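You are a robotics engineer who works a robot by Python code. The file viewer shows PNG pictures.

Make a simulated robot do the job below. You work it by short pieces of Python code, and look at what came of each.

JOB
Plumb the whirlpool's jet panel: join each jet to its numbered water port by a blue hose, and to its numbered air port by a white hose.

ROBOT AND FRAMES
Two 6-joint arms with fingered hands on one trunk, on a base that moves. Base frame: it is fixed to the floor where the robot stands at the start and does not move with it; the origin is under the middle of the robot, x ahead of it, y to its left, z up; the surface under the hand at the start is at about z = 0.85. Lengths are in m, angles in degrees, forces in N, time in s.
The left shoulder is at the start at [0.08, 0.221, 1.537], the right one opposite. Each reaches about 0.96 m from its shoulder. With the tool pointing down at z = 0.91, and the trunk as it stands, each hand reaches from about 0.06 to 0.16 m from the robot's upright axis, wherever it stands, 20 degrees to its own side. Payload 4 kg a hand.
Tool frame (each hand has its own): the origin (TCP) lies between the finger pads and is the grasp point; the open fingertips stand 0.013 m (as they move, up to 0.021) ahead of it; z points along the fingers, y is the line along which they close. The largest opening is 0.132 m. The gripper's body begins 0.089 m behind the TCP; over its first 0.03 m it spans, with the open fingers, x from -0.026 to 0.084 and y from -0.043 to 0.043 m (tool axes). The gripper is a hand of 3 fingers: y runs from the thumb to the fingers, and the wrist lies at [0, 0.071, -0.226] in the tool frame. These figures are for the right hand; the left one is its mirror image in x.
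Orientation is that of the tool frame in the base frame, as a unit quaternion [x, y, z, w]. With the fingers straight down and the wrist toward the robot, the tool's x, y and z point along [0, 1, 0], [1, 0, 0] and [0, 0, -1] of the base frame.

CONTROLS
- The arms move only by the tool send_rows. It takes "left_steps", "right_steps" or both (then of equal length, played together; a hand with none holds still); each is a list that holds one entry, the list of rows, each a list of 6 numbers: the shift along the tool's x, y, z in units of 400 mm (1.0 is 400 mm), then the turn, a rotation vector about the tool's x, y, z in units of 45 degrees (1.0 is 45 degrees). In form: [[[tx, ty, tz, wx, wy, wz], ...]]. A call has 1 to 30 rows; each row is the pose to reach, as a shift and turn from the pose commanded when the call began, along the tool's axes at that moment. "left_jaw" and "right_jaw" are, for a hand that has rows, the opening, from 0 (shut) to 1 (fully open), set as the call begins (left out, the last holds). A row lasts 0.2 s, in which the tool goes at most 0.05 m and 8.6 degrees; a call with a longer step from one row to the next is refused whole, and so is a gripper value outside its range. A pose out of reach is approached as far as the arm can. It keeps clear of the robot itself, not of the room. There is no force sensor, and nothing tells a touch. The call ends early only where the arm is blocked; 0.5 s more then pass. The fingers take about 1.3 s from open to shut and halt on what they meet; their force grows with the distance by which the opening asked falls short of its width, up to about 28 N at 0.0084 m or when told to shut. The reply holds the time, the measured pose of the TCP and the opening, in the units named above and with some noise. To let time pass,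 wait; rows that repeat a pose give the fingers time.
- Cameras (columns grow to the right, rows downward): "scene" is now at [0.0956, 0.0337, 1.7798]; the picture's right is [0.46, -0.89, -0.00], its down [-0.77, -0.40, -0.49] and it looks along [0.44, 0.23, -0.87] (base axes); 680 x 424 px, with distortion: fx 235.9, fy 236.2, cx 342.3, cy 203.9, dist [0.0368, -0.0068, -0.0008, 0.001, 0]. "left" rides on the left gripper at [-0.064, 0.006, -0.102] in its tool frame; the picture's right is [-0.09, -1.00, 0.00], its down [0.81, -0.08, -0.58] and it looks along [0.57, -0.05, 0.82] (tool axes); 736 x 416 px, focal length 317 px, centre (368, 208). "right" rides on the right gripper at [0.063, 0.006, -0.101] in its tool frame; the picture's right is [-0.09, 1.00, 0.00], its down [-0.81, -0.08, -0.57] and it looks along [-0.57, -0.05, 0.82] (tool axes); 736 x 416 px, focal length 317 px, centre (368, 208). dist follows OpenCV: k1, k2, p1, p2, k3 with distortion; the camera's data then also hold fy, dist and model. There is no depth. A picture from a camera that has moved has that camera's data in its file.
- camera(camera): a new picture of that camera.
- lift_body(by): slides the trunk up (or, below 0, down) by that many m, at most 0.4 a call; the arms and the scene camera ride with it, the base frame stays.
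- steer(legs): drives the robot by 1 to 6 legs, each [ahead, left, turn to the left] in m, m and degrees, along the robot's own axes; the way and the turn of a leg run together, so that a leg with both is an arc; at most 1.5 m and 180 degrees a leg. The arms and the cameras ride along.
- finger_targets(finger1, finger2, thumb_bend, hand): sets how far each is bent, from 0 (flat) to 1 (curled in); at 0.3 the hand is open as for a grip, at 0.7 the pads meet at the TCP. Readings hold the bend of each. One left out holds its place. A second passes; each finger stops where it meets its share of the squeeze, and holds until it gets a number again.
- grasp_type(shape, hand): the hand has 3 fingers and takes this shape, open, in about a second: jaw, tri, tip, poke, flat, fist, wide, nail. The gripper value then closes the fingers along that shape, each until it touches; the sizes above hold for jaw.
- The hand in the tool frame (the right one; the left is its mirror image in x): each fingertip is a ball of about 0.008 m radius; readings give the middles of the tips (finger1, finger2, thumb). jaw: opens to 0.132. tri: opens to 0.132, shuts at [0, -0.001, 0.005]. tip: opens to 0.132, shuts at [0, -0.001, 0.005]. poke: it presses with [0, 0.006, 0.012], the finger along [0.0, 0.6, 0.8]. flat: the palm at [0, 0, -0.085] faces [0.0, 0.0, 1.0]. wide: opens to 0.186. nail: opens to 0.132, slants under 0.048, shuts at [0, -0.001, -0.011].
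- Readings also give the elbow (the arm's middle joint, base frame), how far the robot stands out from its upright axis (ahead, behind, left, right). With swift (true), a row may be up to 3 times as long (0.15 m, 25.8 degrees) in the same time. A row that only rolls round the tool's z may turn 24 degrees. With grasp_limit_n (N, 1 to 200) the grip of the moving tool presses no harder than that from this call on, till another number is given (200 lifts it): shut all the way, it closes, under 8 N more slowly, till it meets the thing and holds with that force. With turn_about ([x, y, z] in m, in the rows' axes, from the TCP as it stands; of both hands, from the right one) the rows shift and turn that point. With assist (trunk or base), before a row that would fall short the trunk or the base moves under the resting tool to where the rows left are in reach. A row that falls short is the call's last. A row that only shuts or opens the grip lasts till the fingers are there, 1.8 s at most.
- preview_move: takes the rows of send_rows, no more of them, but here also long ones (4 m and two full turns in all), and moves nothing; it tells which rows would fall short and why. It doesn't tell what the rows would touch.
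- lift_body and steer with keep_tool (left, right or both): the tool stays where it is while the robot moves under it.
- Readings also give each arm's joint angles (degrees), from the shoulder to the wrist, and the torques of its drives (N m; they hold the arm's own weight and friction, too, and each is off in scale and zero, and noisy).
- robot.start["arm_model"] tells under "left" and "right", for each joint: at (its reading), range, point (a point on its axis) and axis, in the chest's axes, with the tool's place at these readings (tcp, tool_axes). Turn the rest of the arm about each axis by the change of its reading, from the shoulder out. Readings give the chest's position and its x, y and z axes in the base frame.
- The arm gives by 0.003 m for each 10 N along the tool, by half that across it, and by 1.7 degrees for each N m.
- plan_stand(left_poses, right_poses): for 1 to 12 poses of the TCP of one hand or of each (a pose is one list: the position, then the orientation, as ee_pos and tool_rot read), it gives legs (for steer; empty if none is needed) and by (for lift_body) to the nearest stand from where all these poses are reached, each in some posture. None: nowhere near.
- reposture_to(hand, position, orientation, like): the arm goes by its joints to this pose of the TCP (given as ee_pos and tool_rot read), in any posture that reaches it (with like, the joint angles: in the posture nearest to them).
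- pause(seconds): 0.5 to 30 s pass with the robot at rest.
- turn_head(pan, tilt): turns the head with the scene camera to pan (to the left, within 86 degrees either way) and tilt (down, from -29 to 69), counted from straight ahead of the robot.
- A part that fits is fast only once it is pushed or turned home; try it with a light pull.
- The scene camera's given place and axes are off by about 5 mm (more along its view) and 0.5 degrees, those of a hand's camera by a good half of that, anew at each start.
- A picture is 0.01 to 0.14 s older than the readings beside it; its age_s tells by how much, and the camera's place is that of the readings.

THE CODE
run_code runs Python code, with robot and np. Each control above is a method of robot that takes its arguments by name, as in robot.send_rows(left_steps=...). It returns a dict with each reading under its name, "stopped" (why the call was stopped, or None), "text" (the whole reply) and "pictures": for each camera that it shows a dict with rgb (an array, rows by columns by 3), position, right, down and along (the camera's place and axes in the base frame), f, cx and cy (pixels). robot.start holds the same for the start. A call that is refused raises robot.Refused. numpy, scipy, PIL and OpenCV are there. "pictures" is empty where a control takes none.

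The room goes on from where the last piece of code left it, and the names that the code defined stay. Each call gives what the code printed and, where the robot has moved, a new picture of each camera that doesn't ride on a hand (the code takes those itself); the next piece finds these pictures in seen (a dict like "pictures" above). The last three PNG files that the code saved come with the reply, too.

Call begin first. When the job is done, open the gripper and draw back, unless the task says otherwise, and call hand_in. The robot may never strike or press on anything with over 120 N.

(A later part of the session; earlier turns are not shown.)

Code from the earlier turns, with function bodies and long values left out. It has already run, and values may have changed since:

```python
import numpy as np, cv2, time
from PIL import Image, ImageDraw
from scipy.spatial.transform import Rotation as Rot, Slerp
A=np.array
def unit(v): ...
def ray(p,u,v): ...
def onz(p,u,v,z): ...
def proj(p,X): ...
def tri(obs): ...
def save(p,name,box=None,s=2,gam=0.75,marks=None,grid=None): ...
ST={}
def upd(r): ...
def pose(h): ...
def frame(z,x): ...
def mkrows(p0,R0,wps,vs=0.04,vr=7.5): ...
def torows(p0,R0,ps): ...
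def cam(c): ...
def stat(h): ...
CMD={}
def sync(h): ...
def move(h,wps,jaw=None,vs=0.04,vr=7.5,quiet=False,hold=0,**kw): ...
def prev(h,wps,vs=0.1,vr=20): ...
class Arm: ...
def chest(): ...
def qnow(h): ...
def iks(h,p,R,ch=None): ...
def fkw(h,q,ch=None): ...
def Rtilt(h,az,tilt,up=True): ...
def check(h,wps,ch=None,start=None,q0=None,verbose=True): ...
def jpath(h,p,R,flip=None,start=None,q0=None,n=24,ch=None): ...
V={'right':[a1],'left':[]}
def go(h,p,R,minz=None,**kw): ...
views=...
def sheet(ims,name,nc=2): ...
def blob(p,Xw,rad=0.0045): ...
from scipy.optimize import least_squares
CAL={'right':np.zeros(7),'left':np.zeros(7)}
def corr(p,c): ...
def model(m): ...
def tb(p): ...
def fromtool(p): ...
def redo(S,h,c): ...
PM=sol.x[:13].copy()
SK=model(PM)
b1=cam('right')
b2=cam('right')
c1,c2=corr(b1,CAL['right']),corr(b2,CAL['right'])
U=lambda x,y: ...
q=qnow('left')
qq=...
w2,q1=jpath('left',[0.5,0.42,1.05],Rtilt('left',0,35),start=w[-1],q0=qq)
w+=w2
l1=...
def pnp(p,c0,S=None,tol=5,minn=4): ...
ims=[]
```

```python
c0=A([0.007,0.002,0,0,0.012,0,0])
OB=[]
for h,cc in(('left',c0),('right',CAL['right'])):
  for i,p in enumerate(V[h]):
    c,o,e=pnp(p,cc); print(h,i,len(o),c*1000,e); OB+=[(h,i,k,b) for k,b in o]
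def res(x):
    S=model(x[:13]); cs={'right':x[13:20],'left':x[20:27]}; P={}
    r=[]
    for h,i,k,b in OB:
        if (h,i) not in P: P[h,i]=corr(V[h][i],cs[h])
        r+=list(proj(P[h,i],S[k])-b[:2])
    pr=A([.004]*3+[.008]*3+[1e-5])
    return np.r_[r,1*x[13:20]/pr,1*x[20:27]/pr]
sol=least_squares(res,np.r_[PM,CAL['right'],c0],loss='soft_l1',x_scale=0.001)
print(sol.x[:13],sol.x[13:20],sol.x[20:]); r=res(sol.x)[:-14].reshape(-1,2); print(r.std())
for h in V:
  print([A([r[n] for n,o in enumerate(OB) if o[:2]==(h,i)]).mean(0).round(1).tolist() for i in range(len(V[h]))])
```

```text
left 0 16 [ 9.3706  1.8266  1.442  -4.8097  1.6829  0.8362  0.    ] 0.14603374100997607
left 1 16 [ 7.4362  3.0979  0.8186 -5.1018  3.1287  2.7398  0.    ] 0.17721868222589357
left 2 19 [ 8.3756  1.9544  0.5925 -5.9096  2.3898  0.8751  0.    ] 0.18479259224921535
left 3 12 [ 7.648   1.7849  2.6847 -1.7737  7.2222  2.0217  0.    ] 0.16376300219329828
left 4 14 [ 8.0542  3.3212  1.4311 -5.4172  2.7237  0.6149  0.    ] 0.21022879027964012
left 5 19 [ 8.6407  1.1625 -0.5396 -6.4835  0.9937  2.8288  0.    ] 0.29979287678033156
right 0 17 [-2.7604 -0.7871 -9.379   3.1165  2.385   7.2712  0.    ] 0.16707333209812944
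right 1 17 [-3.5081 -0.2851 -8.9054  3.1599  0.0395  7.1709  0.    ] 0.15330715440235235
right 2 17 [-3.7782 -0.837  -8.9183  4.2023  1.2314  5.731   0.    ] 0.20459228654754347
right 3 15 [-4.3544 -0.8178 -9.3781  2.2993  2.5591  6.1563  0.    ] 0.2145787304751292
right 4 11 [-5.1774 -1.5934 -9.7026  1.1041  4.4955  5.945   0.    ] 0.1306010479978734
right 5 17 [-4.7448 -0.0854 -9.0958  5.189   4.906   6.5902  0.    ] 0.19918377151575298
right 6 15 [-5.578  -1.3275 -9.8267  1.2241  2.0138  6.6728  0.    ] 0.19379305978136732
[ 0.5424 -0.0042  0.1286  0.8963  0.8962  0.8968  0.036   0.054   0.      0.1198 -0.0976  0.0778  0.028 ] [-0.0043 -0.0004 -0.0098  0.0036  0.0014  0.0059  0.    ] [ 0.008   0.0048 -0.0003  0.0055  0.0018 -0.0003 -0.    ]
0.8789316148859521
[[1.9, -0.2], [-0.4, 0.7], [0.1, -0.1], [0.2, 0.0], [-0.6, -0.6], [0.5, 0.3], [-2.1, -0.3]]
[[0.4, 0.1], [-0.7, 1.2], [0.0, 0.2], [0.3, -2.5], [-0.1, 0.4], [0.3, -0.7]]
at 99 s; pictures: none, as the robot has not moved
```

```python
PM=sol.x[:13].copy(); SK=model(PM); CAL['right']=sol.x[13:20].copy(); CAL['left']=sol.x[20:27].copy()
VC={'right':[([0.5,-0.15,1.03],0,35)]+views,'left':[([0.5,0.05,1.03],0,35),([0.5,-0.08,1.0],20,35),([0.5,-0.03,0.98],-25,35),([0.52,-0.05,1.0],0,60),([0.5,-0.03,0.98],60,45),([0.48,-0.03,1.0],0,15)]}
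def camat(p,R,mp,mR,ref):
    q={k:ref[k] for k in('f','cx','cy')}; q['position']=A(p)+R.apply(mp); q['right'],q['down'],q['along']=(R*mR).as_matrix().T; return q
MN={}
for h in V:
    MN[h]=(np.mean([p['tR'].inv().apply(p['position']-p['tp']) for p in V[h]],0),Rot.from_matrix([tb(p) for p in V[h]]).mean())
for h in V:
  O=[o for o in OB if o[0]==h]
  for mode in('cam','tool','cmd'):
    def res(x):
        P=[]
        for i,p in enumerate(V[h]):
            if mode=='cam': q=p
            elif mode=='tool': q=camat(p['tp'],p['tR'],*MN[h],p)
            else: q=camat(VC[h][i][0],Rtilt(h,*VC[h][i][1:]),*MN[h],p)
            P.append(corr(q,np.r_[x[:6],0]))
        G=Rot.from_rotvec(x[9:12]); c=SK['A3']
        return np.r_[np.ravel([proj(P[i],G.apply(SK[k]-c)+c+x[6:9])-b[:2] for _,i,k,b in O]),x/0.01]
    so=least_squares(res,np.r_[CAL[h][:6],np.zeros(6)],x_scale=.001)
    r=res(so.x)[:-12].reshape(-1,2); print(h,mode,(so.x*1000).round(1),r.std().round(2))
    print('    ',[A([r[n] for n,o in enumerate(O) if o[1]==i]).mean(0).round(1).tolist() for i in range(len(V[h]))])
```

```text
right cam [-5.1 -0.6 -9.9  4.   6.   5.   0.2 -0.4  0.  -5.9  1.3  0.6] 0.82
     [[1.8, -0.1], [-0.6, 0.9], [0.3, -0.1], [0.5, 0.2], [-0.4, -0.5], [0.2, -0.1], [-1.8, -0.3]]
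right tool [-4.6 -3.2 -7.1 -7.8 -0.4  8.4  0.4  1.  -2.9  4.7  5.  -2.4] 0.92
     [[1.0, 1.4], [-1.2, 0.2], [0.4, -0.3], [0.9, 0.3], [-1.3, -1.0], [0.1, -0.0], [-0.4, -0.8]]
right cmd [ -3.4   3.7  -6.   23.   -5.9   8.4   2.3   1.9  -5.2  -0.3 -14.9  -4.5] 0.81
     [[0.7, -0.5], [-1.1, -0.6], [0.3, -0.4], [1.1, 0.2], [-1.4, 0.8], [0.1, -0.0], [-0.3, 0.7]]
left cam [ 7.3  5.1  1.   6.9  2.3 -0.4 -0.3  0.6 -1.2 -1.4 -6.9  0.9] 0.79
     [[0.3, 0.4], [-0.9, 1.1], [0.1, 0.8], [0.2, -1.4], [0.0, 0.1], [0.3, -1.1]]
left tool [ 7.3  1.2  2.9 -4.7 -0.5  1.4  1.   1.4 -3.2  2.3  1.4 -0. ] 0.65
     [[0.2, 0.1], [-1.3, -0.4], [-0.1, -0.9], [0.2, 0.9], [0.6, -0.2], [0.4, 0.6]]
left cmd [  5.2   2.9  -1.6  -1.3  10.7  -5.8  -0.    2.    2.6 -12.1   0.7   5.2] 1.1
     [[1.6, 1.3], [-1.0, 0.2], [1.0, 0.1], [-0.5, -0.9], [0.7, 0.4], [-1.6, -0.9]]
at 99 s; pictures: none, as the robot has not moved
```

```python
go('left',[0.55,0.2,1.05],Rtilt('left',-20,60),quiet=True)
move('left',CMD['left'],jaw=0.095,hold=7,quiet=True)
go('right',[0.6,-0.15,1.05],Rtilt('right',20,70),quiet=True)
move('right',CMD['right'],jaw=0.095,hold=7,quiet=True)
upd(robot.pause(seconds=0.5))
ims=[]
for h in('right','left'):
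    p=cam(h); pc=corr(p,CAL[h]); tp,tR=pose(h)
    tips=[tp+tR.apply(t) for t in ST[h+'_fingertips']]
    print(h,ST[h+'_fingertips'],ST[h+'_finger_gap'],[proj(pc,t).round(1) for t in tips], [0.008*317/((t-pc['position'])@pc['along']) for t in tips])
    save(p,h,box=(130,80,610,330),s=3,marks=[proj(pc,t) for t in tips],grid=20,gam=0.6)
    globals()['f_'+h]=p
```

```text
right [[0.0123, 0.0135, 0.0049], [-0.0117, 0.0144, 0.0052], [0.0004, -0.0151, 0.0042]] 0.0128 [array([405.4, 161.4]), array([408.9, 209.4]), array([339. , 193.3])] [np.float64(19.967190091874116), np.float64(17.996222835309247), np.float64(18.828161197172093)]
left [[-0.0115, 0.0135, 0.0051], [0.0123, 0.0143, 0.0052], [-0.0004, -0.0145, 0.0047]] 0.0129 [array([312.6, 143.6]), array([311., 197.]), array([383.8, 176.6])] [np.float64(21.53341598345527), np.float64(19.316035242792907), np.float64(20.245295024526765)]
at 112 s; pictures: scene, right.png, left.png
```

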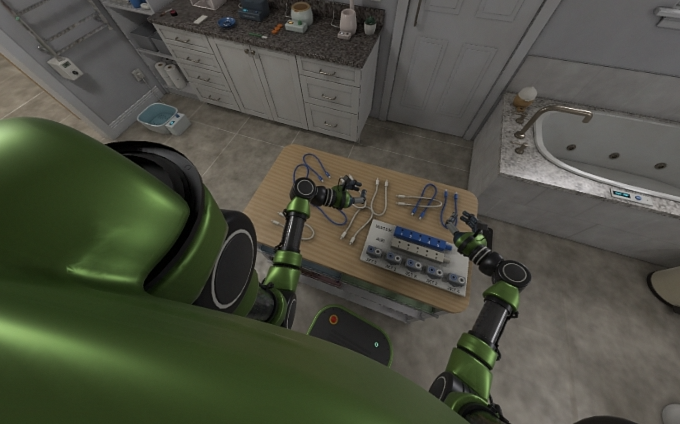

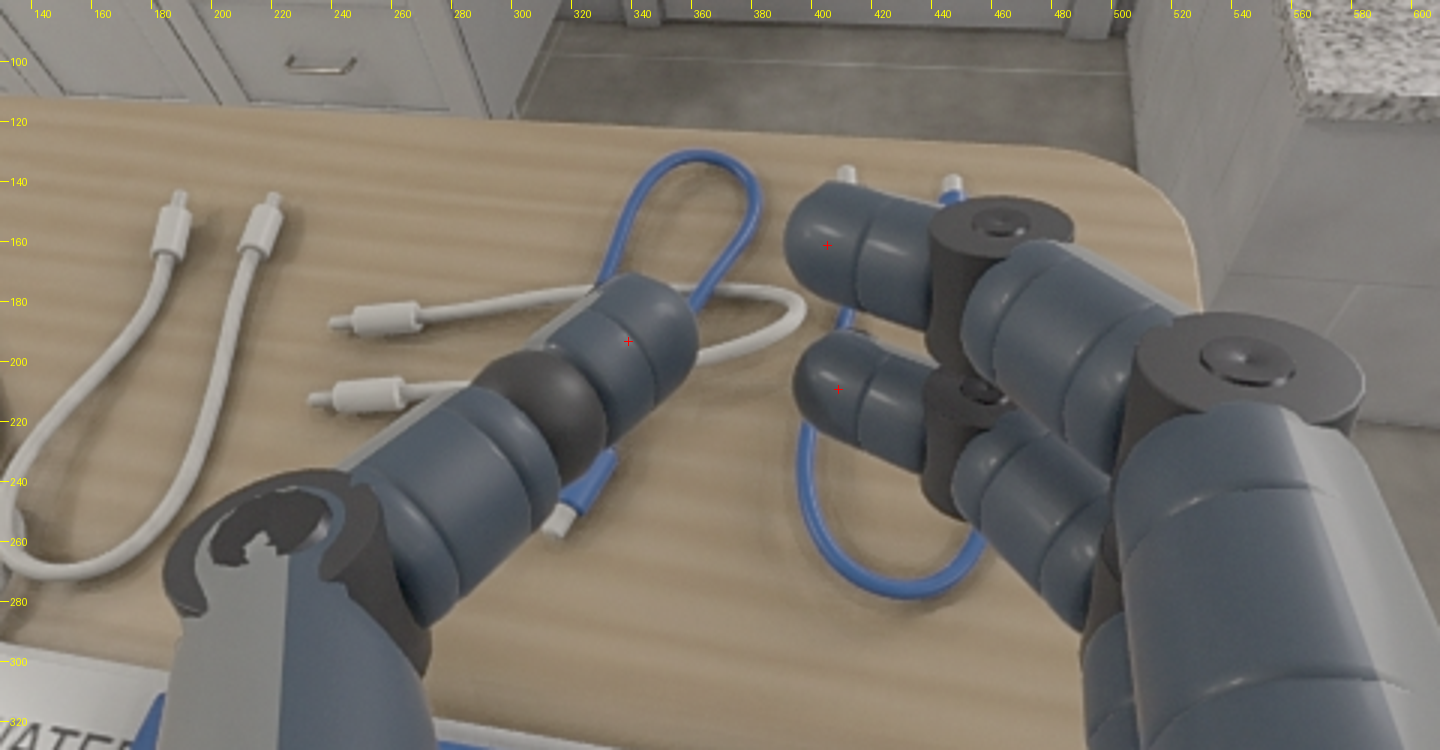

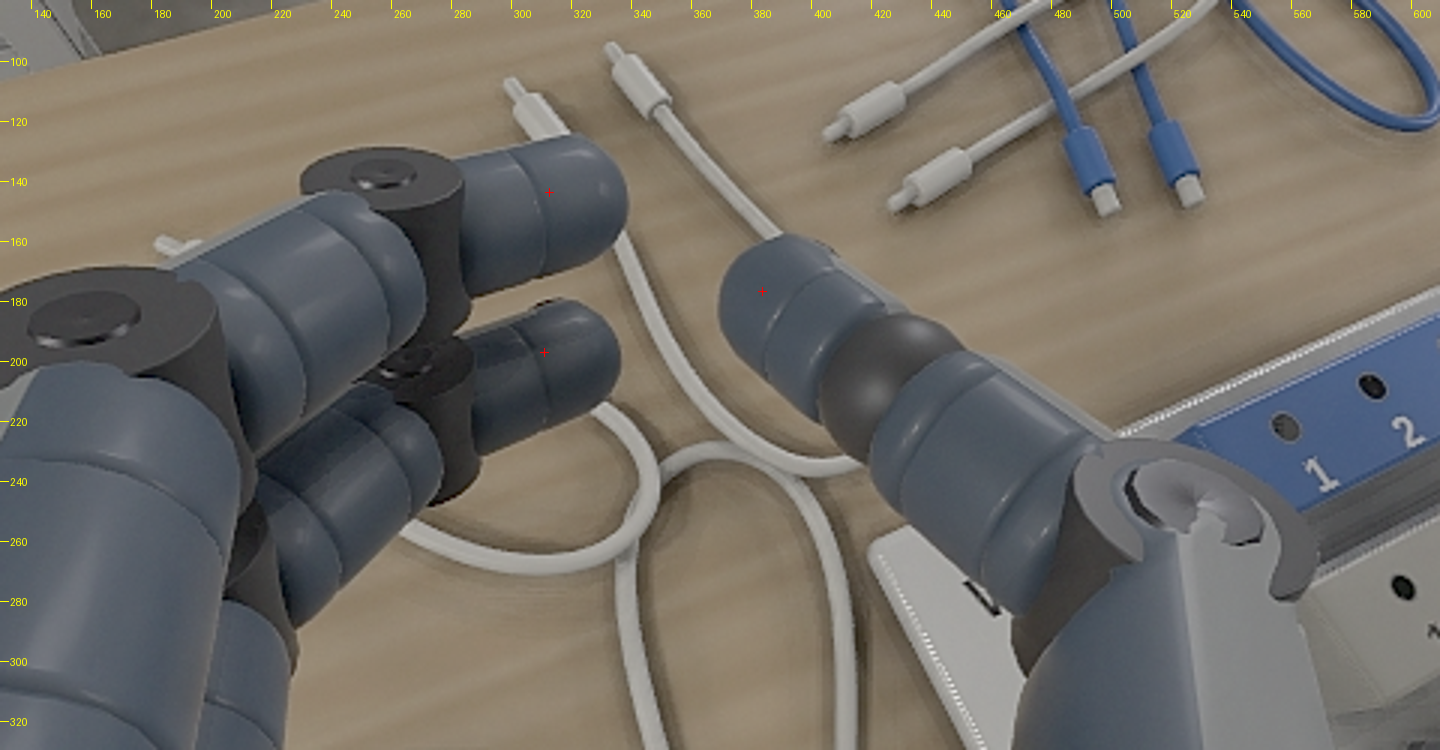

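```python
FT={'right':[([.012,.0142,.005],(411,161)),([-.012,.0142,.005],(412,208)),([0,-.015,.004],(343,190))],
    'left':[([-.012,.0142,.005],(318,146)),([.012,.0142,.005],(318,199)),([0,-.015,.004],(389,180))]}
MN['right']=(A([0.0635,0.0063,-0.1012]),MN['right'][1]); MN['left']=(A([-0.0635,0.0063,-0.1012]),MN['left'][1])
print({h:np.mean([p['tR'].inv().apply(p['position']-p['tp']) for p in V[h]],0) for h in V}, MN['left'][1].as_matrix(),MN['right'][1].as_matrix())
REF=dict(f=316.9,cx=368.,cy=208.)
def tcam(h,c=None): return corr(camat(np.zeros(3),Rot.identity(),*MN[h],REF),CAL[h] if c is None else c)
def res(x):
    S=model(x[:13]); cs={'right':x[13:20],'left':x[20:27]}; P={}
    r=[]
    for h,i,k,b in OB:
        if (h,i) not in P: P[h,i]=corr(V[h][i],cs[h])
        r+=list(proj(P[h,i],S[k])-b[:2])
    r2=[4*(proj(tcam(h,cs[h]),t)-uv) for h in FT for t,uv in FT[h]]
    pr=A([.004]*3+[.008]*3+[1e-5])
    return np.r_[r,np.ravel(r2),1*x[13:20]/pr,1*x[20:27]/pr]
sol=least_squares(res,np.r_[PM,CAL['right'],CAL['left']],x_scale=0.001)
print(sol.x[:13],sol.x[13:20],sol.x[20:]); r=res(sol.x)[:-14].reshape(-1,2); print(r[:-6].std(),r[-6:]/4)
PM=sol.x[:13].copy(); SK=model(PM); CAL['right']=sol.x[13:20].copy(); CAL['left']=sol.x[20:27].copy()
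def onplane(p,u,v,o,n):
    d=ray(p,u,v); c=A(p['position']); return c+d*((A(o)-c)@A(n))/(d@A(n))
tc=tcam('right')
for n,uv,x in(('DIP',(463,156),.021),('PIP',(545,200),.025),('thIP',(308,217),0),('thMCP',(220,258),.014)):
    print(n,onplane(tc,*uv,[x,0,0],[1,0,0]))
```

```text
{'right': array([ 0.0639,  0.0064, -0.1014]), 'left': array([-0.0633,  0.0077, -0.1014])} [[-0.0919  0.8147  0.5726]
 [-0.9958 -0.0752 -0.0529]
 [-0.     -0.575   0.8182]] [[-0.093  -0.8142 -0.573 ]
 [ 0.9957 -0.0763 -0.0532]
 [-0.0004 -0.5755  0.8178]]
[ 0.5423 -0.0031  0.1284  0.8966  0.8965  0.8976  0.0362  0.0543  0.0001  0.1201 -0.0976  0.078   0.0281] [-0.005   0.0003 -0.0111  0.0046  0.0024  0.0046  0.    ] [ 0.0054  0.0036 -0.0014  0.0007  0.0084 -0.0004  0.    ]
1.0566377266824387 [[ 0.0039 -1.7658]
 [-0.0208  0.0435]
 [-0.0702  1.9109]
 [-1.3648 -0.9431]
 [-1.6213  0.0093]
 [ 1.5903  0.8423]]
DIP [ 0.021   0.0295 -0.0139]
PIP [ 0.025   0.0399 -0.0481]
thIP [ 0.     -0.0276 -0.0122]
thMCP [ 0.014  -0.0435 -0.0476]
at 112 s; pictures: none, as the robot has not moved
```

```python
lib5 = r'''
from scipy.ndimage import map_coordinates, gaussian_filter
from scipy.optimize import minimize, least_squares
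LB,LN,RB=0.026,0.012,0.0063
RN={'b':0.004,'w':0.003}
ZT=0.850
def camc(h):
    p=cam(h); q=corr(p,CAL[h]); q['raw']=p; q['h']=h; return q
def feat(p,sg):
    key=('feat',sg)
    if key not in p:
        im=np.log(p['rgb'].astype(np.float32)+12)
        L=im.mean(2); F=np.stack([0.5*L,2.5*(im[...,2]-im[...,0])/2,2.0*(im[...,1]-L)],-1)
        p[key]=cv2.GaussianBlur(F,(0,0),sg)
    return p[key]
def outline(p,F,d,col,parts='bnh',ns=8):
    """F: centre of the body's front face, d: direction of the tip. returns pts(n,2), normals(n,2), weights"""
    c=A(p['position']); v=F-c; n=unit(np.cross(d,v)); m=np.cross(n,d); m=m if m@v<0 else -m
    P=[];N=[];W=[]
    def side(s0,s1,r,k,w):
        for sg in(1,-1):
            for s in np.linspace(s0,s1,k): P.append(F+d*s+sg*r*n);N.append(sg*n);W.append(w)
    def end(s,r,sgn,angs,w):
        facing=(sgn*d)@(c-(F+d*s))>0
        for a in angs:
            e=np.sin(a)*n+np.cos(a)*m*(-1 if facing else 1)
            P.append(F+d*s+(r-0.0005)*e); N.append(sgn*d);W.append(w)
    if 'b' in parts:
        side(-LB+.002,-.002,RB,ns,1); end(0,RB,1,[-1.,-.85,.85,1.],1.5); end(-LB,RB,-1,[-1,-.75,.75,1.],1.5)
    if 'f' in parts:
        side(-.008,-.001,RB,3,1); end(0,RB,1,[-1.,-.85,.85,1.],1.5)
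    if 'n' in parts:
        side(.003,LN-.002,RN[col],4,1); end(LN,RN[col]-.0005,1,[-.5,0,.5],2)
    if 'h' in parts: side(-LB-.008,-LB-.003,.003,2,.7)
    P=A(P);N=A(N); uv=proj(p,P); nn=proj(p,P+N*1e-4)-uv; nn/=np.linalg.norm(nn,axis=1)[:,None]+1e-12
    return uv,nn,A(W)
def escore(p,F,d,col,sg,parts='bnh'):
    uv,nn,W=outline(p,F,d,col,parts); I=feat(p,sg); e=max(1,sg)
    a=(uv+nn*e).astype(np.float32);b=(uv-nn*e).astype(np.float32)
    g=np.stack([map_coordinates(I[...,k],[a[:,1],a[:,0]],order=1,mode='nearest')-map_coordinates(I[...,k],[b[:,1],b[:,0]],order=1,mode='nearest') for k in range(3)],1)
    return (np.sqrt(np.linalg.norm(g,axis=1)+0.01)*W).sum()/W.sum()
def dirv(az,el=0):
    a,e=np.radians(az),np.radians(el); return A([np.cos(a)*np.cos(e),np.sin(a)*np.cos(e),np.sin(e)])
def fit_table(p,F0,az0,col,z=None,rng=0.006,el=0):
    z=ZT+RB if z is None else z
    def f(x,sg):
        d=dirv(x[2],el); C=A([x[0]/1000,x[1]/1000,z]); return -escore(p,C+d*LB/2,d,col,sg)
    C0=(A(F0)-dirv(az0)*LB/2)*1000; g=np.arange(-rng,rng+1e-9,0.002)*1000
    cs=sorted([(f([C0[0]+a,C0[1]+b,az0+c],2.0),[C0[0]+a,C0[1]+b,az0+c]) for a in g for b in g for c in(-8,0,8)],key=lambda t:t[0])[:3]
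    best=None
    for _,x in cs:
        for sg in(1.5,0.7):
            x=A(x); r=minimize(f,x,args=(sg,),method='Nelder-Mead',options=dict(initial_simplex=np.vstack([x,x+np.diag([.7,.7,3])]),xatol=.03,fatol=1e-4)); x=r.x
        if best is None or r.fun<best.fun: best=r
    x=best.x; d=dirv(x[2],el)
    return A([x[0]/1000,x[1]/1000,z])+d*LB/2,x[2],-best.fun
def crop(p,X,half=50,s=4,marks=None,gam=0.65,grid=20):
    u,v=proj(p,X) if len(X)==3 else X
    u,v=int(round(u)),int(round(v))
    I=save(p,None,box=(u-half,v-half,u+half,v+half),s=s,gam=gam,grid=grid)
    if marks is not None:
        D=ImageDraw.Draw(I)
        for m in marks:
            x,y=(m[0]+.5-u+half)*s,(m[1]+.5-v+half)*s; D.ellipse([x-1.2,y-1.2,x+1.2,y+1.2],fill=(255,0,0))
    return I
'''
open('lib5.py','w').write(lib5); exec(lib5)
for h in ('left','right'): move(h,CMD[h],jaw=0.6,hold=2,quiet=True)
lc=corr(l1,CAL['left'])
PL={}
ims=[]
for n,col,(ut,ub) in [('B1a','b',((363,149),(399,160))),('B1b','b',((348,195),(386,201))),('B2a','b',((262,205),(251,168))),('B2b','b',((302,192),(292,155))),('W1a','w',((243,302),(283,303))),('W1b','w',((237,352),(277,348)))]:
    T=onz(lc,*ut,ZT+RB);B=onz(lc,*ub,ZT+RB); d=unit(T-B); az=np.degrees(np.arctan2(d[1],d[0]))
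    t0=time.time(); F,az,sc=fit_table(lc,T-d*LN,az,col,rng=0.002); print(n,F,az,sc,np.linalg.norm(T-B),time.time()-t0); PL[n]=(F,az)
    ims.append(crop(lc,F,35,5,outline(lc,F,dirv(az),col)[0]))
sheet(ims,'a',3)
```

```text
B1a [0.5469 0.3993 0.8563] 76.92520075271239 0.8258120735575044 0.03757994884250416 0.640343189239502
B1b [0.5011 0.4105 0.8563] 82.82654973085835 0.8116761189220205 0.03833932864745767 0.5499629974365234
B2a [0.4966 0.5087 0.8563] -157.83540663436705 0.7675908656258665 0.037506556550848384 0.5694944858551025
B2b [0.5124 0.4704 0.8563] -157.64026463848603 0.78927080532802 0.03751906802613207 0.5484330654144287
W1a [0.3906 0.5041 0.8563] 89.7550493253441 0.5582311921087757 0.03846696920104449 0.5098237991333008
W1b [0.3426 0.506  0.8563] 98.61918924463453 0.5508118503327879 0.03849384665081569 0.45485854148864746
at 115 s; pictures: scene, a.png
```

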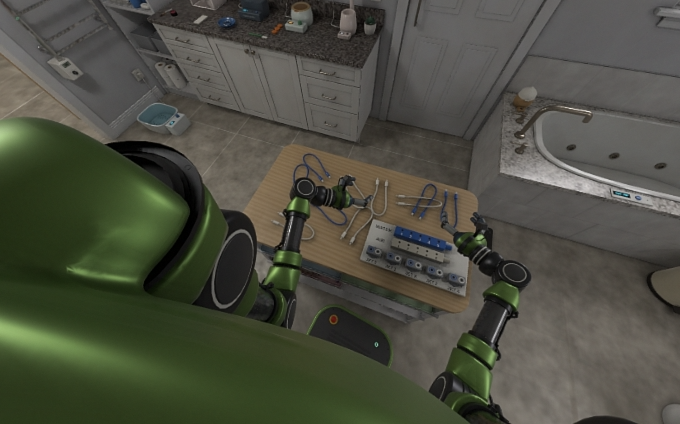

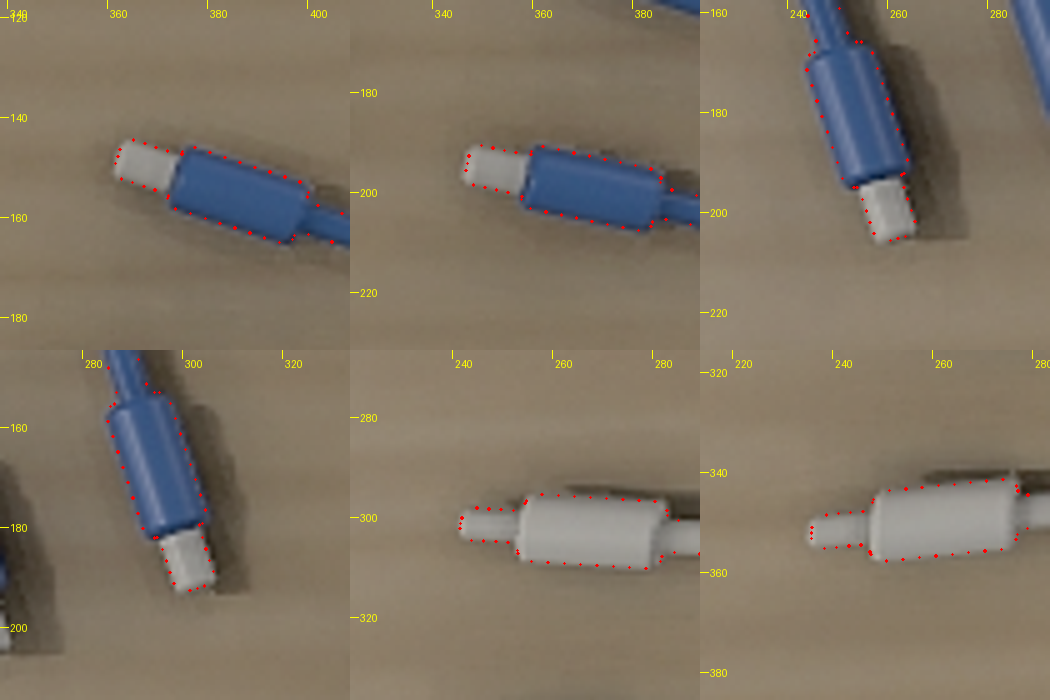

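```python
lib6 = r'''
RB=0.0065
TM=A([0,-0.0004,0.0047])
UP=A([0,0,1.])
def Rgrasp(h,az,phi=10): return Rtilt(h,az,phi,up=False)
def graspp(h,F,az,phi=10,s=0.019,dz=0.0,zt=None):
    R=Rgrasp(h,az,phi); M=A(F)-dirv(az)*s; M[2]=(ZT if zt is None else zt)+0.008+0.012*abs(np.sin(np.radians(phi)))+dz
    return M-R.apply(TM),R
def Rins(h,az,phi=10): return Rtilt(h,az,90-phi,True)
def Rtilt(h,az,tilt,up=True):
    a=np.radians(az);t=np.radians(tilt); d=A([np.cos(a),np.sin(a),0])
    z=d*np.sin(t)+A([0,0,-np.cos(t)]); x=d*np.cos(t)+A([0,0,np.sin(t)])
    sg=(1 if h=='right' else -1)*(1 if up else -1)
    return frame(z,sg*x)
def marg(h,p,R,ch=None):
    so=iks(h,p,R,ch); return max([m for q,m in so]) if so else -99
'''
open('lib6.py','w').write(lib6); exec(lib6)
c,C=chest()
for n in PL:
    for dz in(0,-.1):
        p,R=graspp('left',*PL[n]); print(n,dz,[(q.round(0).tolist(),round(m)) for q,m in iks('left',p,R,(c+[0,0,dz],C))], round(marg('left',p+[0,0,.08],R,(c+[0,0,dz],C))))
print('az     ',''.join('%5d'%a for a in range(-90,91,15)))
for h in('left','right'):
  for k in('W1','W5','J3b','J4w'):
    for dz in(0,-.1,-.2):
        print(h[0],k,dz,''.join('%5d'%marg(h,SK[k]+[0,0,.02],Rins(h,az),(c+[0,0,dz],C)) for az in range(-90,91,15)))
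```

```text
B1a 0 [([11.0, 31.0, 40.0, 156.0, 105.0, 160.0], 8), ([11.0, 31.0, 40.0, -24.0, -105.0, -20.0], 10)] -6
B1a -0.1 [([11.0, 25.0, 67.0, 152.0, 124.0, 150.0], -9), ([11.0, 25.0, 67.0, -28.0, -124.0, -30.0], -9)] -20
B1b 0 [([14.0, 22.0, 54.0, 157.0, 111.0, 161.0], 4), ([14.0, 22.0, 54.0, -23.0, -111.0, -19.0], 4)] -10
B1b -0.1 [([14.0, 19.0, 76.0, 153.0, 128.0, 152.0], -13), ([14.0, 19.0, 76.0, -27.0, -128.0, -28.0], -13)] -24
B2a 0 [] 13
B2a -0.1 [([40.0, 35.0, 50.0, -144.0, 105.0, -101.0], 10), ([40.0, 35.0, 50.0, 36.0, -105.0, 79.0], 10)] -2
B2b 0 [] 14
B2b -0.1 [([36.0, 32.0, 55.0, -142.0, 104.0, -96.0], 11), ([36.0, 32.0, 55.0, 38.0, -104.0, 84.0], 11)] 0
W1a 0 [([30.0, 11.0, 70.0, 152.0, 111.0, 150.0], 4), ([30.0, 11.0, 70.0, -28.0, -111.0, -30.0], 4)] -9
W1a -0.1 [([30.0, 10.0, 89.0, 147.0, 126.0, 140.0], -11), ([30.0, 10.0, 89.0, -33.0, -126.0, -40.0], -11)] -22
W1b 0 [([35.0, 7.0, 75.0, 154.0, 115.0, 153.0], 0), ([35.0, 7.0, 75.0, -26.0, -115.0, -27.0], 0)] -12
W1b -0.1 [([35.0, 6.0, 94.0, 149.0, 130.0, 144.0], -15), ([35.0, 6.0, 94.0, -31.0, -130.0, -36.0], -15)] -25
az        -90  -75  -60  -45  -30  -15    0   15   30   45   60   75   90
l W1 0   -99  -99   21   34   53   47   57   57   46   23  -99  -99  -99
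l W1 -0.1    -3    2   16   33   54   53   48   58   58   55   44  -99  -99
l W1 -0.2   -14   -1   13   31   40   37   37   36   48   55   42   29   19
l W5 0   -99  -99  -99   30   41   43   36  -99  -99  -99  -99  -99  -99
l W5 -0.1   -99   18   33   53   68   59   58   52   46  -99  -99  -99  -99
l W5 -0.2     0   14   31   51   51   50   42   52   48   47   19  -99  -99
l J3b 0    -6   -3    5   18   37   40   40   44   45   44   36   27  -99
l J3b -0.1   -21  -12    0   15   36   32   31   36   43   43   35   23   14
l J3b -0.2   -26  -15   -2   13   25   22   22   24   29   36   32   21   11
l J4w 0   -99  -99   28   41   42   35  -99  -99  -99  -99  -99  -99  -99
l J4w -0.1    18   33   52   61   52   44   37   34  -99  -99  -99  -99  -99
l J4w -0.2    14   31   51   51   50   44   37   34   32   18  -99  -99  -99
r W1 0   -99  -99  -99   26   48   58   55   48   53   34   20  -99  -99
r W1 -0.1   -99   17   44   55   58   57   51   53   53   32   15    1   -3
r W1 -0.2    19   30   42   55   47   35   37   37   40   30   12   -2  -14
r W5 0   -99  -99   39   54   61   52   51   50   31   17  -99  -99  -99
r W5 -0.1    32   44   59   60   53   49   50   50   29   12    0   -9  -99
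r W5 -0.2    29   42   52   43   35   33   34   38   27    9   -4  -17  -26
r J3b 0   -99  -99  -99   18   33   36   42   51   45   52   32   16    7
r J3b -0.1   -99  -99   27   34   33   36   42   43   43   47   30   12   -1
r J3b -0.2     4   13   24   34   33   36   33   29   29   32   28    9   -4
r J4w 0    36   48   54   46   42   42   41   22    8   -1   -3  -99  -99
r J4w -0.1    35   49   46   38   34   34   39   19    3   -9  -19  -26  -28
r J4w -0.2    33   38   31   26   23   23   26   17    0  -13  -24  -34  -43
at 115 s; pictures: none, as the robot has not moved
```

```python
lib7 = r'''
def handpts(h,gap=0.03):
    g=gap/2-0.0065; sx=1 if h=='right' else -1
    S=[([x,.0145+g,.005],.008) for x in(.012,-.012)]+[([x,.0295+g*.8,-.014],.0095) for x in(.012,-.012)]+[([x,.04+g*.5,-.048],.013) for x in(.012,-.012)]
    S+=[([0,-.015-g,.004],.008),([0,-.028-g*.8,-.012],.009),([0,-.043-g*.5,-.048],.014)]
    S+=[([0,y,z],.028) for y in(-.018,.018) for z in(-.1,-.125)]+[([sx*.066,.006,-.112],.026),([0,.01,-.16],.045),([0,.04,-.19],.045),([0,.071,-.226],.055)]
    return A([s[0] for s in S]),A([s[1] for s in S])
def lowest(h,p,R,gap=None):
    P,r=handpts(h,ST[h+'_finger_gap'] if gap is None else gap); return (R.apply(P)[:,2]+p[2]-r).min()
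def pathok(h,w,start=None,q0=None,ch=None):
    p0,R0=start or CMD[h]; q=qnow(h) if q0 is None else q0; mm=999; mj=0
    for p,R in mkrows(p0,R0,w,0.02,4):
        so=iks(h,p,R,ch)
        if not so: return -99,0,q
        qn,m=min(so,key=lambda s:np.abs(s[0]-q).max())
        mj=max(mj,np.abs(qn-q).max()); q=qn; mm=min(mm,m)
    return mm,mj,q
def plan(h,p,R,zmin=None,start=None,q0=None,ch=None):
    p=A(p,float); p0,R0=start or CMD[h]; q0=qnow(h) if q0 is None else q0
    l0,l1=lowest(h,p0,R0),lowest(h,p,R); zmin=min(l0,l1) if zmin is None else zmin
    def lift(w):
        out=[];n=len(w); D=np.cumsum([np.linalg.norm((w[i][0]-(w[i-1][0] if i else p0))[:2]) for i in range(n)])
        for i,(pp,RR) in enumerate(w):
            need=min(zmin,l0+2*D[i]+.004*i,l1+2*(D[-1]-D[i])+.004*(n-1-i))
            out.append((pp+[0,0,max(0,need-lowest(h,pp,RR))],RR))
        return out
    C=[lift(mkrows(p0,R0,[(p,R)],0.03,7))]
    for q1,m in iks(h,p,R,ch):
        if m<=0: continue
        pa,Ra=fkw(h,q0,ch); pb,Rb=fkw(h,q1,ch); n=max(2,int(np.abs(q1-q0).max()/5)); J=[];M=[]
        for i in range(1,n+1):
            t=i/n; pp,RR=fkw(h,q0+(q1-q0)*t,ch)
            RR=Rot.from_rotvec((1-t)*(R0*Ra.inv()).as_rotvec()+t*(R*Rb.inv()).as_rotvec())*RR
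            J.append((pp+(1-t)*(p0-pa)+t*(p-pb),RR)); M.append((p0+(p-p0)*t,RR))
        C+=[lift(M),lift(J)]
    best=None
    for k,w in enumerate(C):
        mm,mj,q=pathok(h,w,start,q0,ch)
        sc=min(mm,6)-(100 if mj>28 else 0)-0.1*k-0.02*len(w)
        if best is None or sc>best[0]: best=(sc,w,mm,mj,q,k)
    return best
def travel(h,p,R,zmin=None,**kw):
    sc,w,mm,mj,q,k=plan(h,p,R,zmin)
    if mm<1 or mj>28: raise Exception('no path: margin %.0f step %.0f'%(mm,mj))
    return move(h,w,**kw)
def settle(t=0.5): return upd(robot.pause(seconds=t))
def fix(h):
    """re-base the commanded pose on the reading (free air only)"""
    CMD[h]=pose(h)
'''
open('lib7.py','w').write(lib7); exec(lib7)
fix('left');fix('right')
p,R=graspp('left',*PL['B1a'])
travel('left',p+[0,0,.03],R,zmin=0.90,jaw=0.2); settle()
g=camc('left'); F,az,sc=fit_table(g,*PL['B1a'],'b'); print(F,az,sc,PL['B1a'])
crop(g,F,110,4,outline(g,F,dirv(az),'b')[0]).save('a.png')
```

```text
left p [0.6354 0.4879 1.041 ] x [ 0.72 -0.35  0.6 ] z [ 0.66  0.59 -0.46] gap 0.0272 q [11.3, 7.8, 0.0, 76.6, 81.5, 56.7, 136.3] t 122.0
   err mm [ 92.6 108.  146.3] deg [ 60.5  -0.2 -71.9]
[0.5427 0.3928 0.8565] 68.92520075271239 0.1000000014901161 (array([0.5469, 0.3993, 0.8563]), np.float64(76.92520075271239))
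at 123 s; pictures: scene, a.png
```

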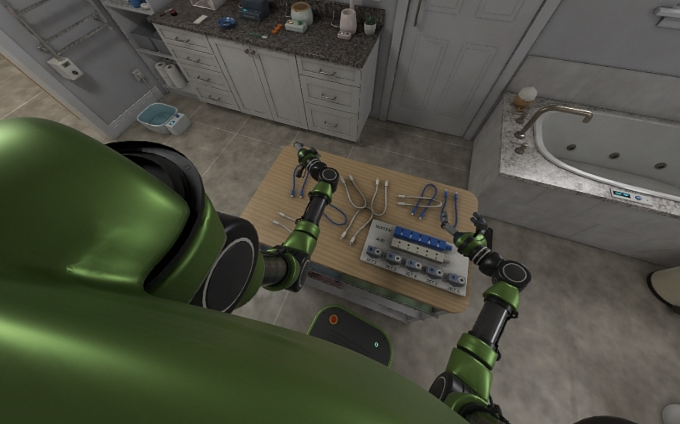

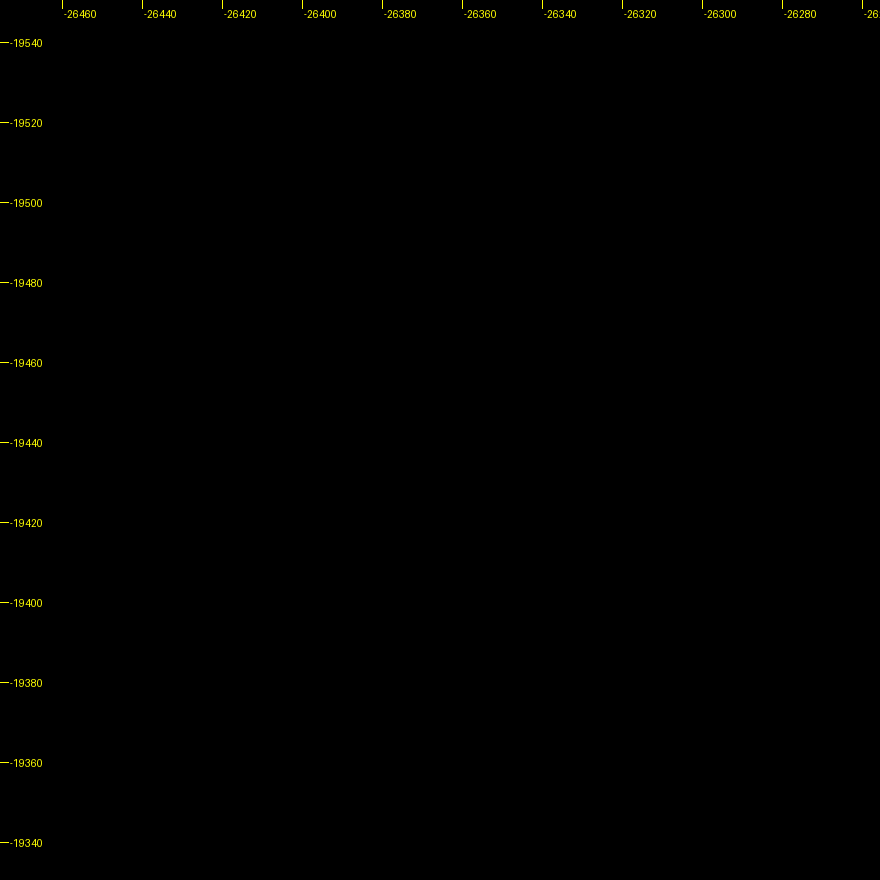

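```python
lib8 = r'''
class Off(Exception): pass
def move(h,wps,jaw=None,vs=0.04,vr=7.5,quiet=False,hold=0,tol=0.012,**kw):
    if isinstance(wps,tuple): wps=[wps]
    p0,R0=CMD[h]
    ps=mkrows(p0,R0,wps,vs,vr); ps+= [ps[-1]]*hold
    while ps:
        ch,ps=ps[:30],ps[30:]
        p0,R0=CMD[h]
        a={h+'_steps':[torows(p0,R0,ch)]}
        if jaw is not None: a[h+'_jaw']=float(jaw); jaw=None
        r=upd(robot.send_rows(**a,**kw))
        CMD[h]=ch[-1]
        p,R=pose(h); e=p-CMD[h][0]; er=np.degrees((R*CMD[h][1].inv()).as_rotvec())
        extra=[l for l in r['text'].split('\n') if not l.startswith(('left_','right_','time','trunk t','robot x','stands','chest','head'))]
        if extra: print('TEXT',extra)
        if r['stopped'] or np.linalg.norm(e)>tol or np.linalg.norm(er)>4:
            print('STOPPED',r['stopped'],e,er); stat(h); sync(h); raise Off(str(r['stopped']))
    if not quiet: stat(h); print('   err mm',(e*1000).round(1),'deg',er.round(1))
    return True
'''
open('lib8.py','w').write(lib8); exec(lib8)
fix('left'); print(ST['text'])
p,R=graspp('left',*PL['B1a'])
sc,w,mm,mj,q,k=plan('left',p+[0,0,.03],R,0.9); print(sc,len(w),mm,mj,q,k)
print(prev('left',w,0.04,7.5))
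```

```text
taken
2.8334189695700225 14 3.313418969570023 3.7453244814778657 [ 11.5335  27.5292  50.9865 155.3225 111.6602 156.6776] 2
every row is in reach
left fingertips at the last pose, as now bent (base frame): [[0.56, 0.366, 0.886], [0.566, 0.389, 0.89], [0.521, 0.387, 0.889]]
at 123 s; pictures: scene
```

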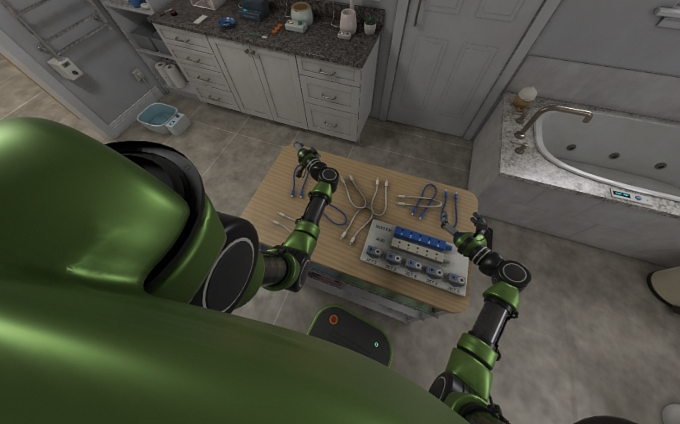

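```python
print(ST['chest position'],ST['trunk travel left (down, up)'],ST['robot x, y, heading'])
lib9 = r'''
def plan(h,p,R,zmin=None,start=None,q0=None,ch=None):
    p=A(p,float); p0,R0=start or CMD[h]; q0=qnow(h) if q0 is None else q0
    l0,l1=lowest(h,p0,R0),lowest(h,p,R); zmin=min(l0,l1) if zmin is None else zmin
    def lift(w):
        out=[];n=len(w); D=np.cumsum([np.linalg.norm((w[i][0]-(w[i-1][0] if i else p0))[:2]) for i in range(n)])
        for i,(pp,RR) in enumerate(w):
            need=min(zmin,l0+2*D[i]+.004*i,l1+2*(D[-1]-D[i])+.004*(n-1-i))
            out.append((pp+[0,0,max(0,need-lowest(h,pp,RR))],RR))
        return out
    C=[lift(mkrows(p0,R0,[(p,R)],0.03,7))]
    for q1,m in iks(h,p,R,ch):
        if m<=0 or q1[4]*q0[4]<0: continue
        pa,Ra=fkw(h,q0,ch); pb,Rb=fkw(h,q1,ch); n=max(2,int(np.abs(q1-q0).max()/5)); J=[];M=[];H=[]
        for i in range(1,n+1):
            t=i/n; pp,RR=fkw(h,q0+(q1-q0)*t,ch)
            RR=Rot.from_rotvec((1-t)*(R0*Ra.inv()).as_rotvec()+t*(R*Rb.inv()).as_rotvec())*RR
            J.append((pp+(1-t)*(p0-pa)+t*(p-pb),RR)); M.append((p0+(p-p0)*t,RR)); H.append(((J[-1][0]+M[-1][0])/2,RR))
        C+=[lift(M),lift(H),lift(J)]
    best=None
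    for k,w in enumerate(C):
        mm,mj,q=pathok(h,w,start,q0,ch)
        if q[4]*q0[4]<0: mj=99
        sc=min(mm,6)-(100 if mj>20 else 0)-0.1*k-0.02*len(w)
        if best is None or sc>best[0]: best=(sc,w,mm,mj,q,k)
    return best
def travel(h,p,R,zmin=None,**kw):
    sc,w,mm,mj,q,k=plan(h,p,R,zmin)
    if mm<1 or mj>20: raise Exception('no path: margin %.0f step %.0f'%(mm,mj))
    return move(h,w,**kw)
def repost(h,p,R,sign=-1):
    q=[q for q,m in iks(h,p,R) if q[4]*sign>0][0]
    r=upd(robot.reposture_to(hand=h,position=list(map(float,p)),orientation=list(map(float,R.as_quat())),like=list(map(float,np.insert(q,2,0)))))
    fix(h); stat(h)
'''
open('lib9.py','w').write(lib9); exec(lib9)
p1,R1=A([0.62,0.4,1.04]),Rtilt('left',20,55,False)
print(iks('left',p1,R1))
repost('left',p1,R1)
print(ST['chest position'])
```

```text
[0.0032, 0.0006, 1.5364] [-0.789, 0.051] [-0.0017, 0.0013, 0.1]
[(array([  7.4957,   1.9676,  95.3211, 123.0845,  65.5871, 133.5247]), np.float64(38.47534287392807)), (array([  7.4957,   1.9676,  95.3211, -56.9174, -65.5882, -46.4668]), np.float64(49.411763723165876))]
left p [0.6199 0.4001 1.0404] x [0.54 0.19 0.82] z [ 0.77  0.28 -0.57] gap 0.0272 q [7.3, 1.4, 0.0, 96.3, -56.9, -65.8, -46.7] t 126.8
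[0.0028, 0.0004, 1.5364]
at 127 s; pictures: scene
```

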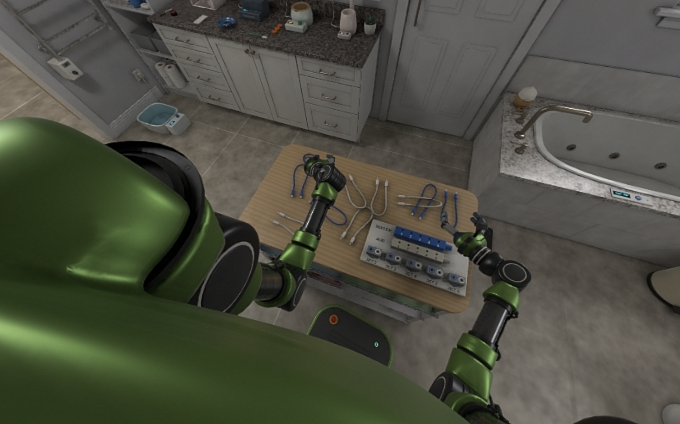

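```python
p,R=graspp('left',*PL['B1a'])
travel('left',p+[0,0,.03],R,zmin=0.90); settle()
g=camc('left'); F,az,sc=fit_table(g,*PL['B1a'],'b'); print(F,az,sc,PL['B1a'])
crop(g,F,110,4,outline(g,F,dirv(az),'b')[0]).save('a.png')
```

```text
TEXT ["left joints allow a turn about the tool's z of: [140.0, -200.0]"]
left p [0.5419 0.3802 0.8949] x [0.22 0.96 0.18] z [ 0.04  0.17 -0.98] gap 0.0272 q [11.3, 26.6, 0.0, 52.7, -24.7, -112.5, -23.1] t 130.9
   err mm [-0.9  0.3  0.2] deg [0.2 0.  0.4]
[0.5447 0.401  0.8565] 77.46143181386782 0.7514278953894971 (array([0.5469, 0.3993, 0.8563]), np.float64(76.92520075271239))
at 131 s; pictures: scene, a.png
```

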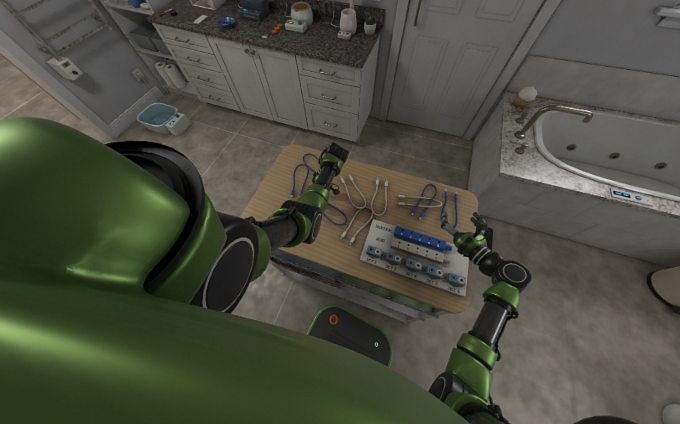

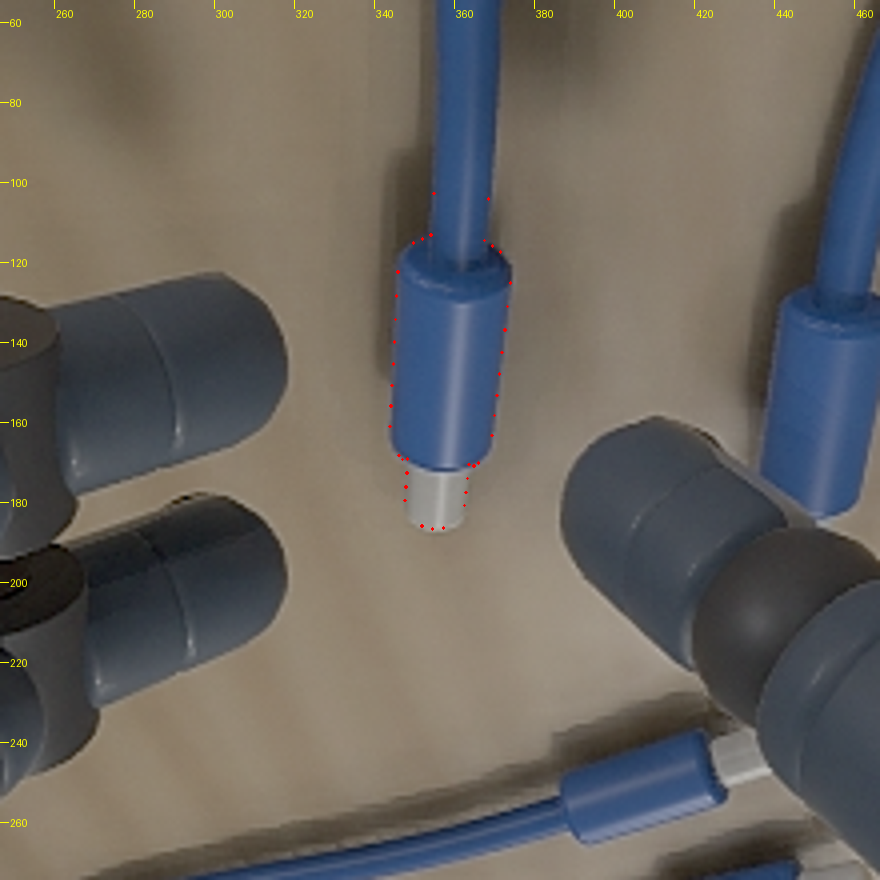

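```python
lib8=lib8.replace("if not l.startswith(('left_','right_',","if not l.startswith(('left joints allow','right joints allow','left_','right_',"); open('lib8.py','w').write(lib8); exec(lib8)
PL['B1a']=(F,az)
def nudge(h,dp,**kw):
    return move(h,(CMD[h][0]+A(dp),CMD[h][1]),**kw)
fix('left')
for dz in(0.008,0.005,0.003,0.001,-0.001,-0.003):
    p,R=graspp('left',F,az,dz=dz); move('left',(p,R),vs=0.01,quiet=True); settle()
    g=camc('left'); Fi,azi,sc=fit_table(g,F,az,'b',rng=0.002)
    print(dz,((pose('left')[0]-p)*1000).round(1),(g['position']-p).round(4),Fi,ST['left_joint torques'],ST['left_fingertips'])
crop(g,F,110,4,outline(g,Fi,dirv(azi),'b')[0]).save('a.png')
```

```text
0.008 [ 0.2 -0.7 -1.3] [-0.0188 -0.0754  0.0921] [0.5433 0.4021 0.8565] [0.19, 16.68, -0.5, 6.71, -0.26, -0.43, 0.03] [[-0.0127, 0.0209, 0.0046], [0.0124, 0.0205, 0.0052], [-0.0005, -0.0216, 0.0037]]
0.005 [ 1.5 -0.1 -0.3] [-0.0172 -0.0763  0.0918] [0.5442 0.4019 0.8565] [0.49, 16.64, -0.35, 6.58, -0.25, -0.42, 0.01] [[-0.0127, 0.0209, 0.0046], [0.0124, 0.0205, 0.0052], [-0.0005, -0.0216, 0.0037]]
0.003 [ 0.9 -1.1 -0. ] [-0.0171 -0.0774  0.0917] [0.544  0.4009 0.8565] [0.58, 16.96, -0.49, 6.47, -0.28, -0.38, 0.03] [[-0.0127, 0.0209, 0.0046], [0.0124, 0.0205, 0.0052], [-0.0005, -0.0216, 0.0037]]
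0.001 [ 1.4 -0.6  0.9] [-0.0159 -0.0777  0.0931] [0.5455 0.4013 0.8565] [0.16, 14.15, -0.78, 5.69, 0.1, -0.47, -0.11] [[-0.0117, 0.0201, 0.0051], [0.0124, 0.0205, 0.0052], [-0.0005, -0.0216, 0.0037]]
-0.001 [ 2.2 -1.3  3. ] [-0.0163 -0.0777  0.0958] [0.5454 0.4021 0.8565] [0.34, 12.96, -0.77, 4.84, 0.04, -0.22, -0.06] [[-0.0117, 0.0201, 0.0051], [0.0124, 0.0205, 0.0052], [-0.0005, -0.0216, 0.0037]]
-0.003 [ 2.5 -1.3  4.9] [-0.0161 -0.0778  0.098 ] [0.5455 0.4017 0.8565] [0.87, 10.74, -0.53, 3.62, -0.03, 0.15, 0.03] [[-0.0117, 0.0201, 0.0051], [0.0124, 0.0205, 0.0052], [-0.0005, -0.0216, 0.0037]]
at 139 s; pictures: scene, a.png
```

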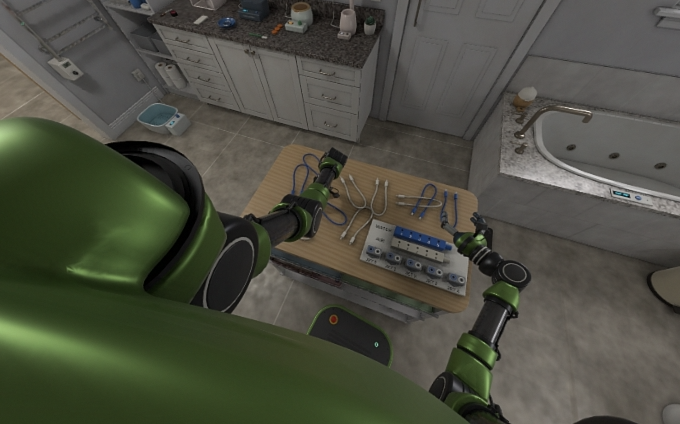

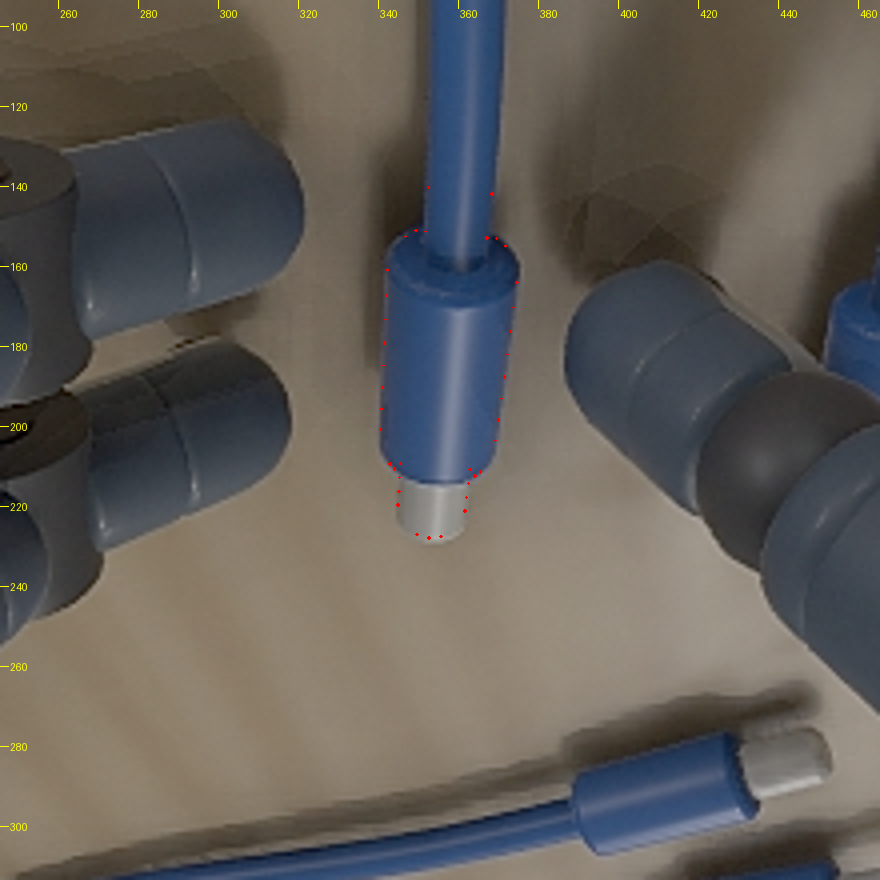

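```python
ZT=0.852
def intool(g,X): 
    """world point as seen by picture g -> tool frame, free of the noise of the readings"""
    B=np.stack([g['right'],g['down'],g['along']],1); t=tcam(g['h']); Bt=np.stack([t['right'],t['down'],t['along']],1)
    return t['position']+Bt@(B.T@(A(X)-g['position']))
def tpose(g):
    B=np.stack([g['right'],g['down'],g['along']],1); t=tcam(g['h']); Bt=np.stack([t['right'],t['down'],t['along']],1)
    R=Rot.from_matrix(B@Bt.T); return g['position']-R.apply(t['position']),R
nudge('left',[0,0,0.0057],quiet=True); settle()
g=camc('left'); Fi,azi,sc=fit_table(g,F,az,'b',rng=0.002)
tp,tR=tpose(g); pw,Rw=graspp('left',Fi,azi); print(Fi,azi,pw-tp, intool(g,Fi))
d=pw-tp; d[2]=0
nudge('left',d,quiet=True)
move('left',CMD['left'],jaw=0,hold=8,grasp_limit_n=12); print(ST['left_fingertips'])
g1=camc('left')
nudge('left',[0,0,0.02],vs=0.005); settle(); print(ST['left_fingertips'],ST['left_finger_gap'])
g2=camc('left')
sheet([crop(x,(352,180),100,3.5) for x in(g1,g2)],'a')
```

```text
[0.5444 0.3989 0.8585] 77.73440799009525 [-0.0006 -0.0012 -0.001 ] [ 0.0167 -0.0009  0.0122]
left p [0.5417 0.3791 0.8681] x [0.22 0.96 0.17] z [ 0.04  0.16 -0.99] gap 0.0036 q [11.6, 28.6, 0.0, 44.7, -23.4, -106.8, -20.8] t 143.5
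   err mm [ 1.5 -1.3  0.7] deg [-0.4 -0.1 -0.3]
[[-0.0117, 0.0084, 0.0063], [0.0121, 0.0102, 0.0053], [0.0006, -0.0121, 0.0034]]
left p [0.5423 0.3803 0.8871] x [0.22 0.96 0.17] z [ 0.04  0.16 -0.99] gap 0.0 q [11.6, 26.9, 0.0, 51.1, -24.1, -111.1, -22.9] t 144.9
   err mm [ 2.1 -0.1 -0.3] deg [-0.4  0.  -0.3]
[[-0.0117, 0.0019, 0.005], [0.0115, 0.0032, 0.0038], [0.0004, -0.0032, 0.0028]] 0.0
at 146 s; pictures: scene, a.png
```

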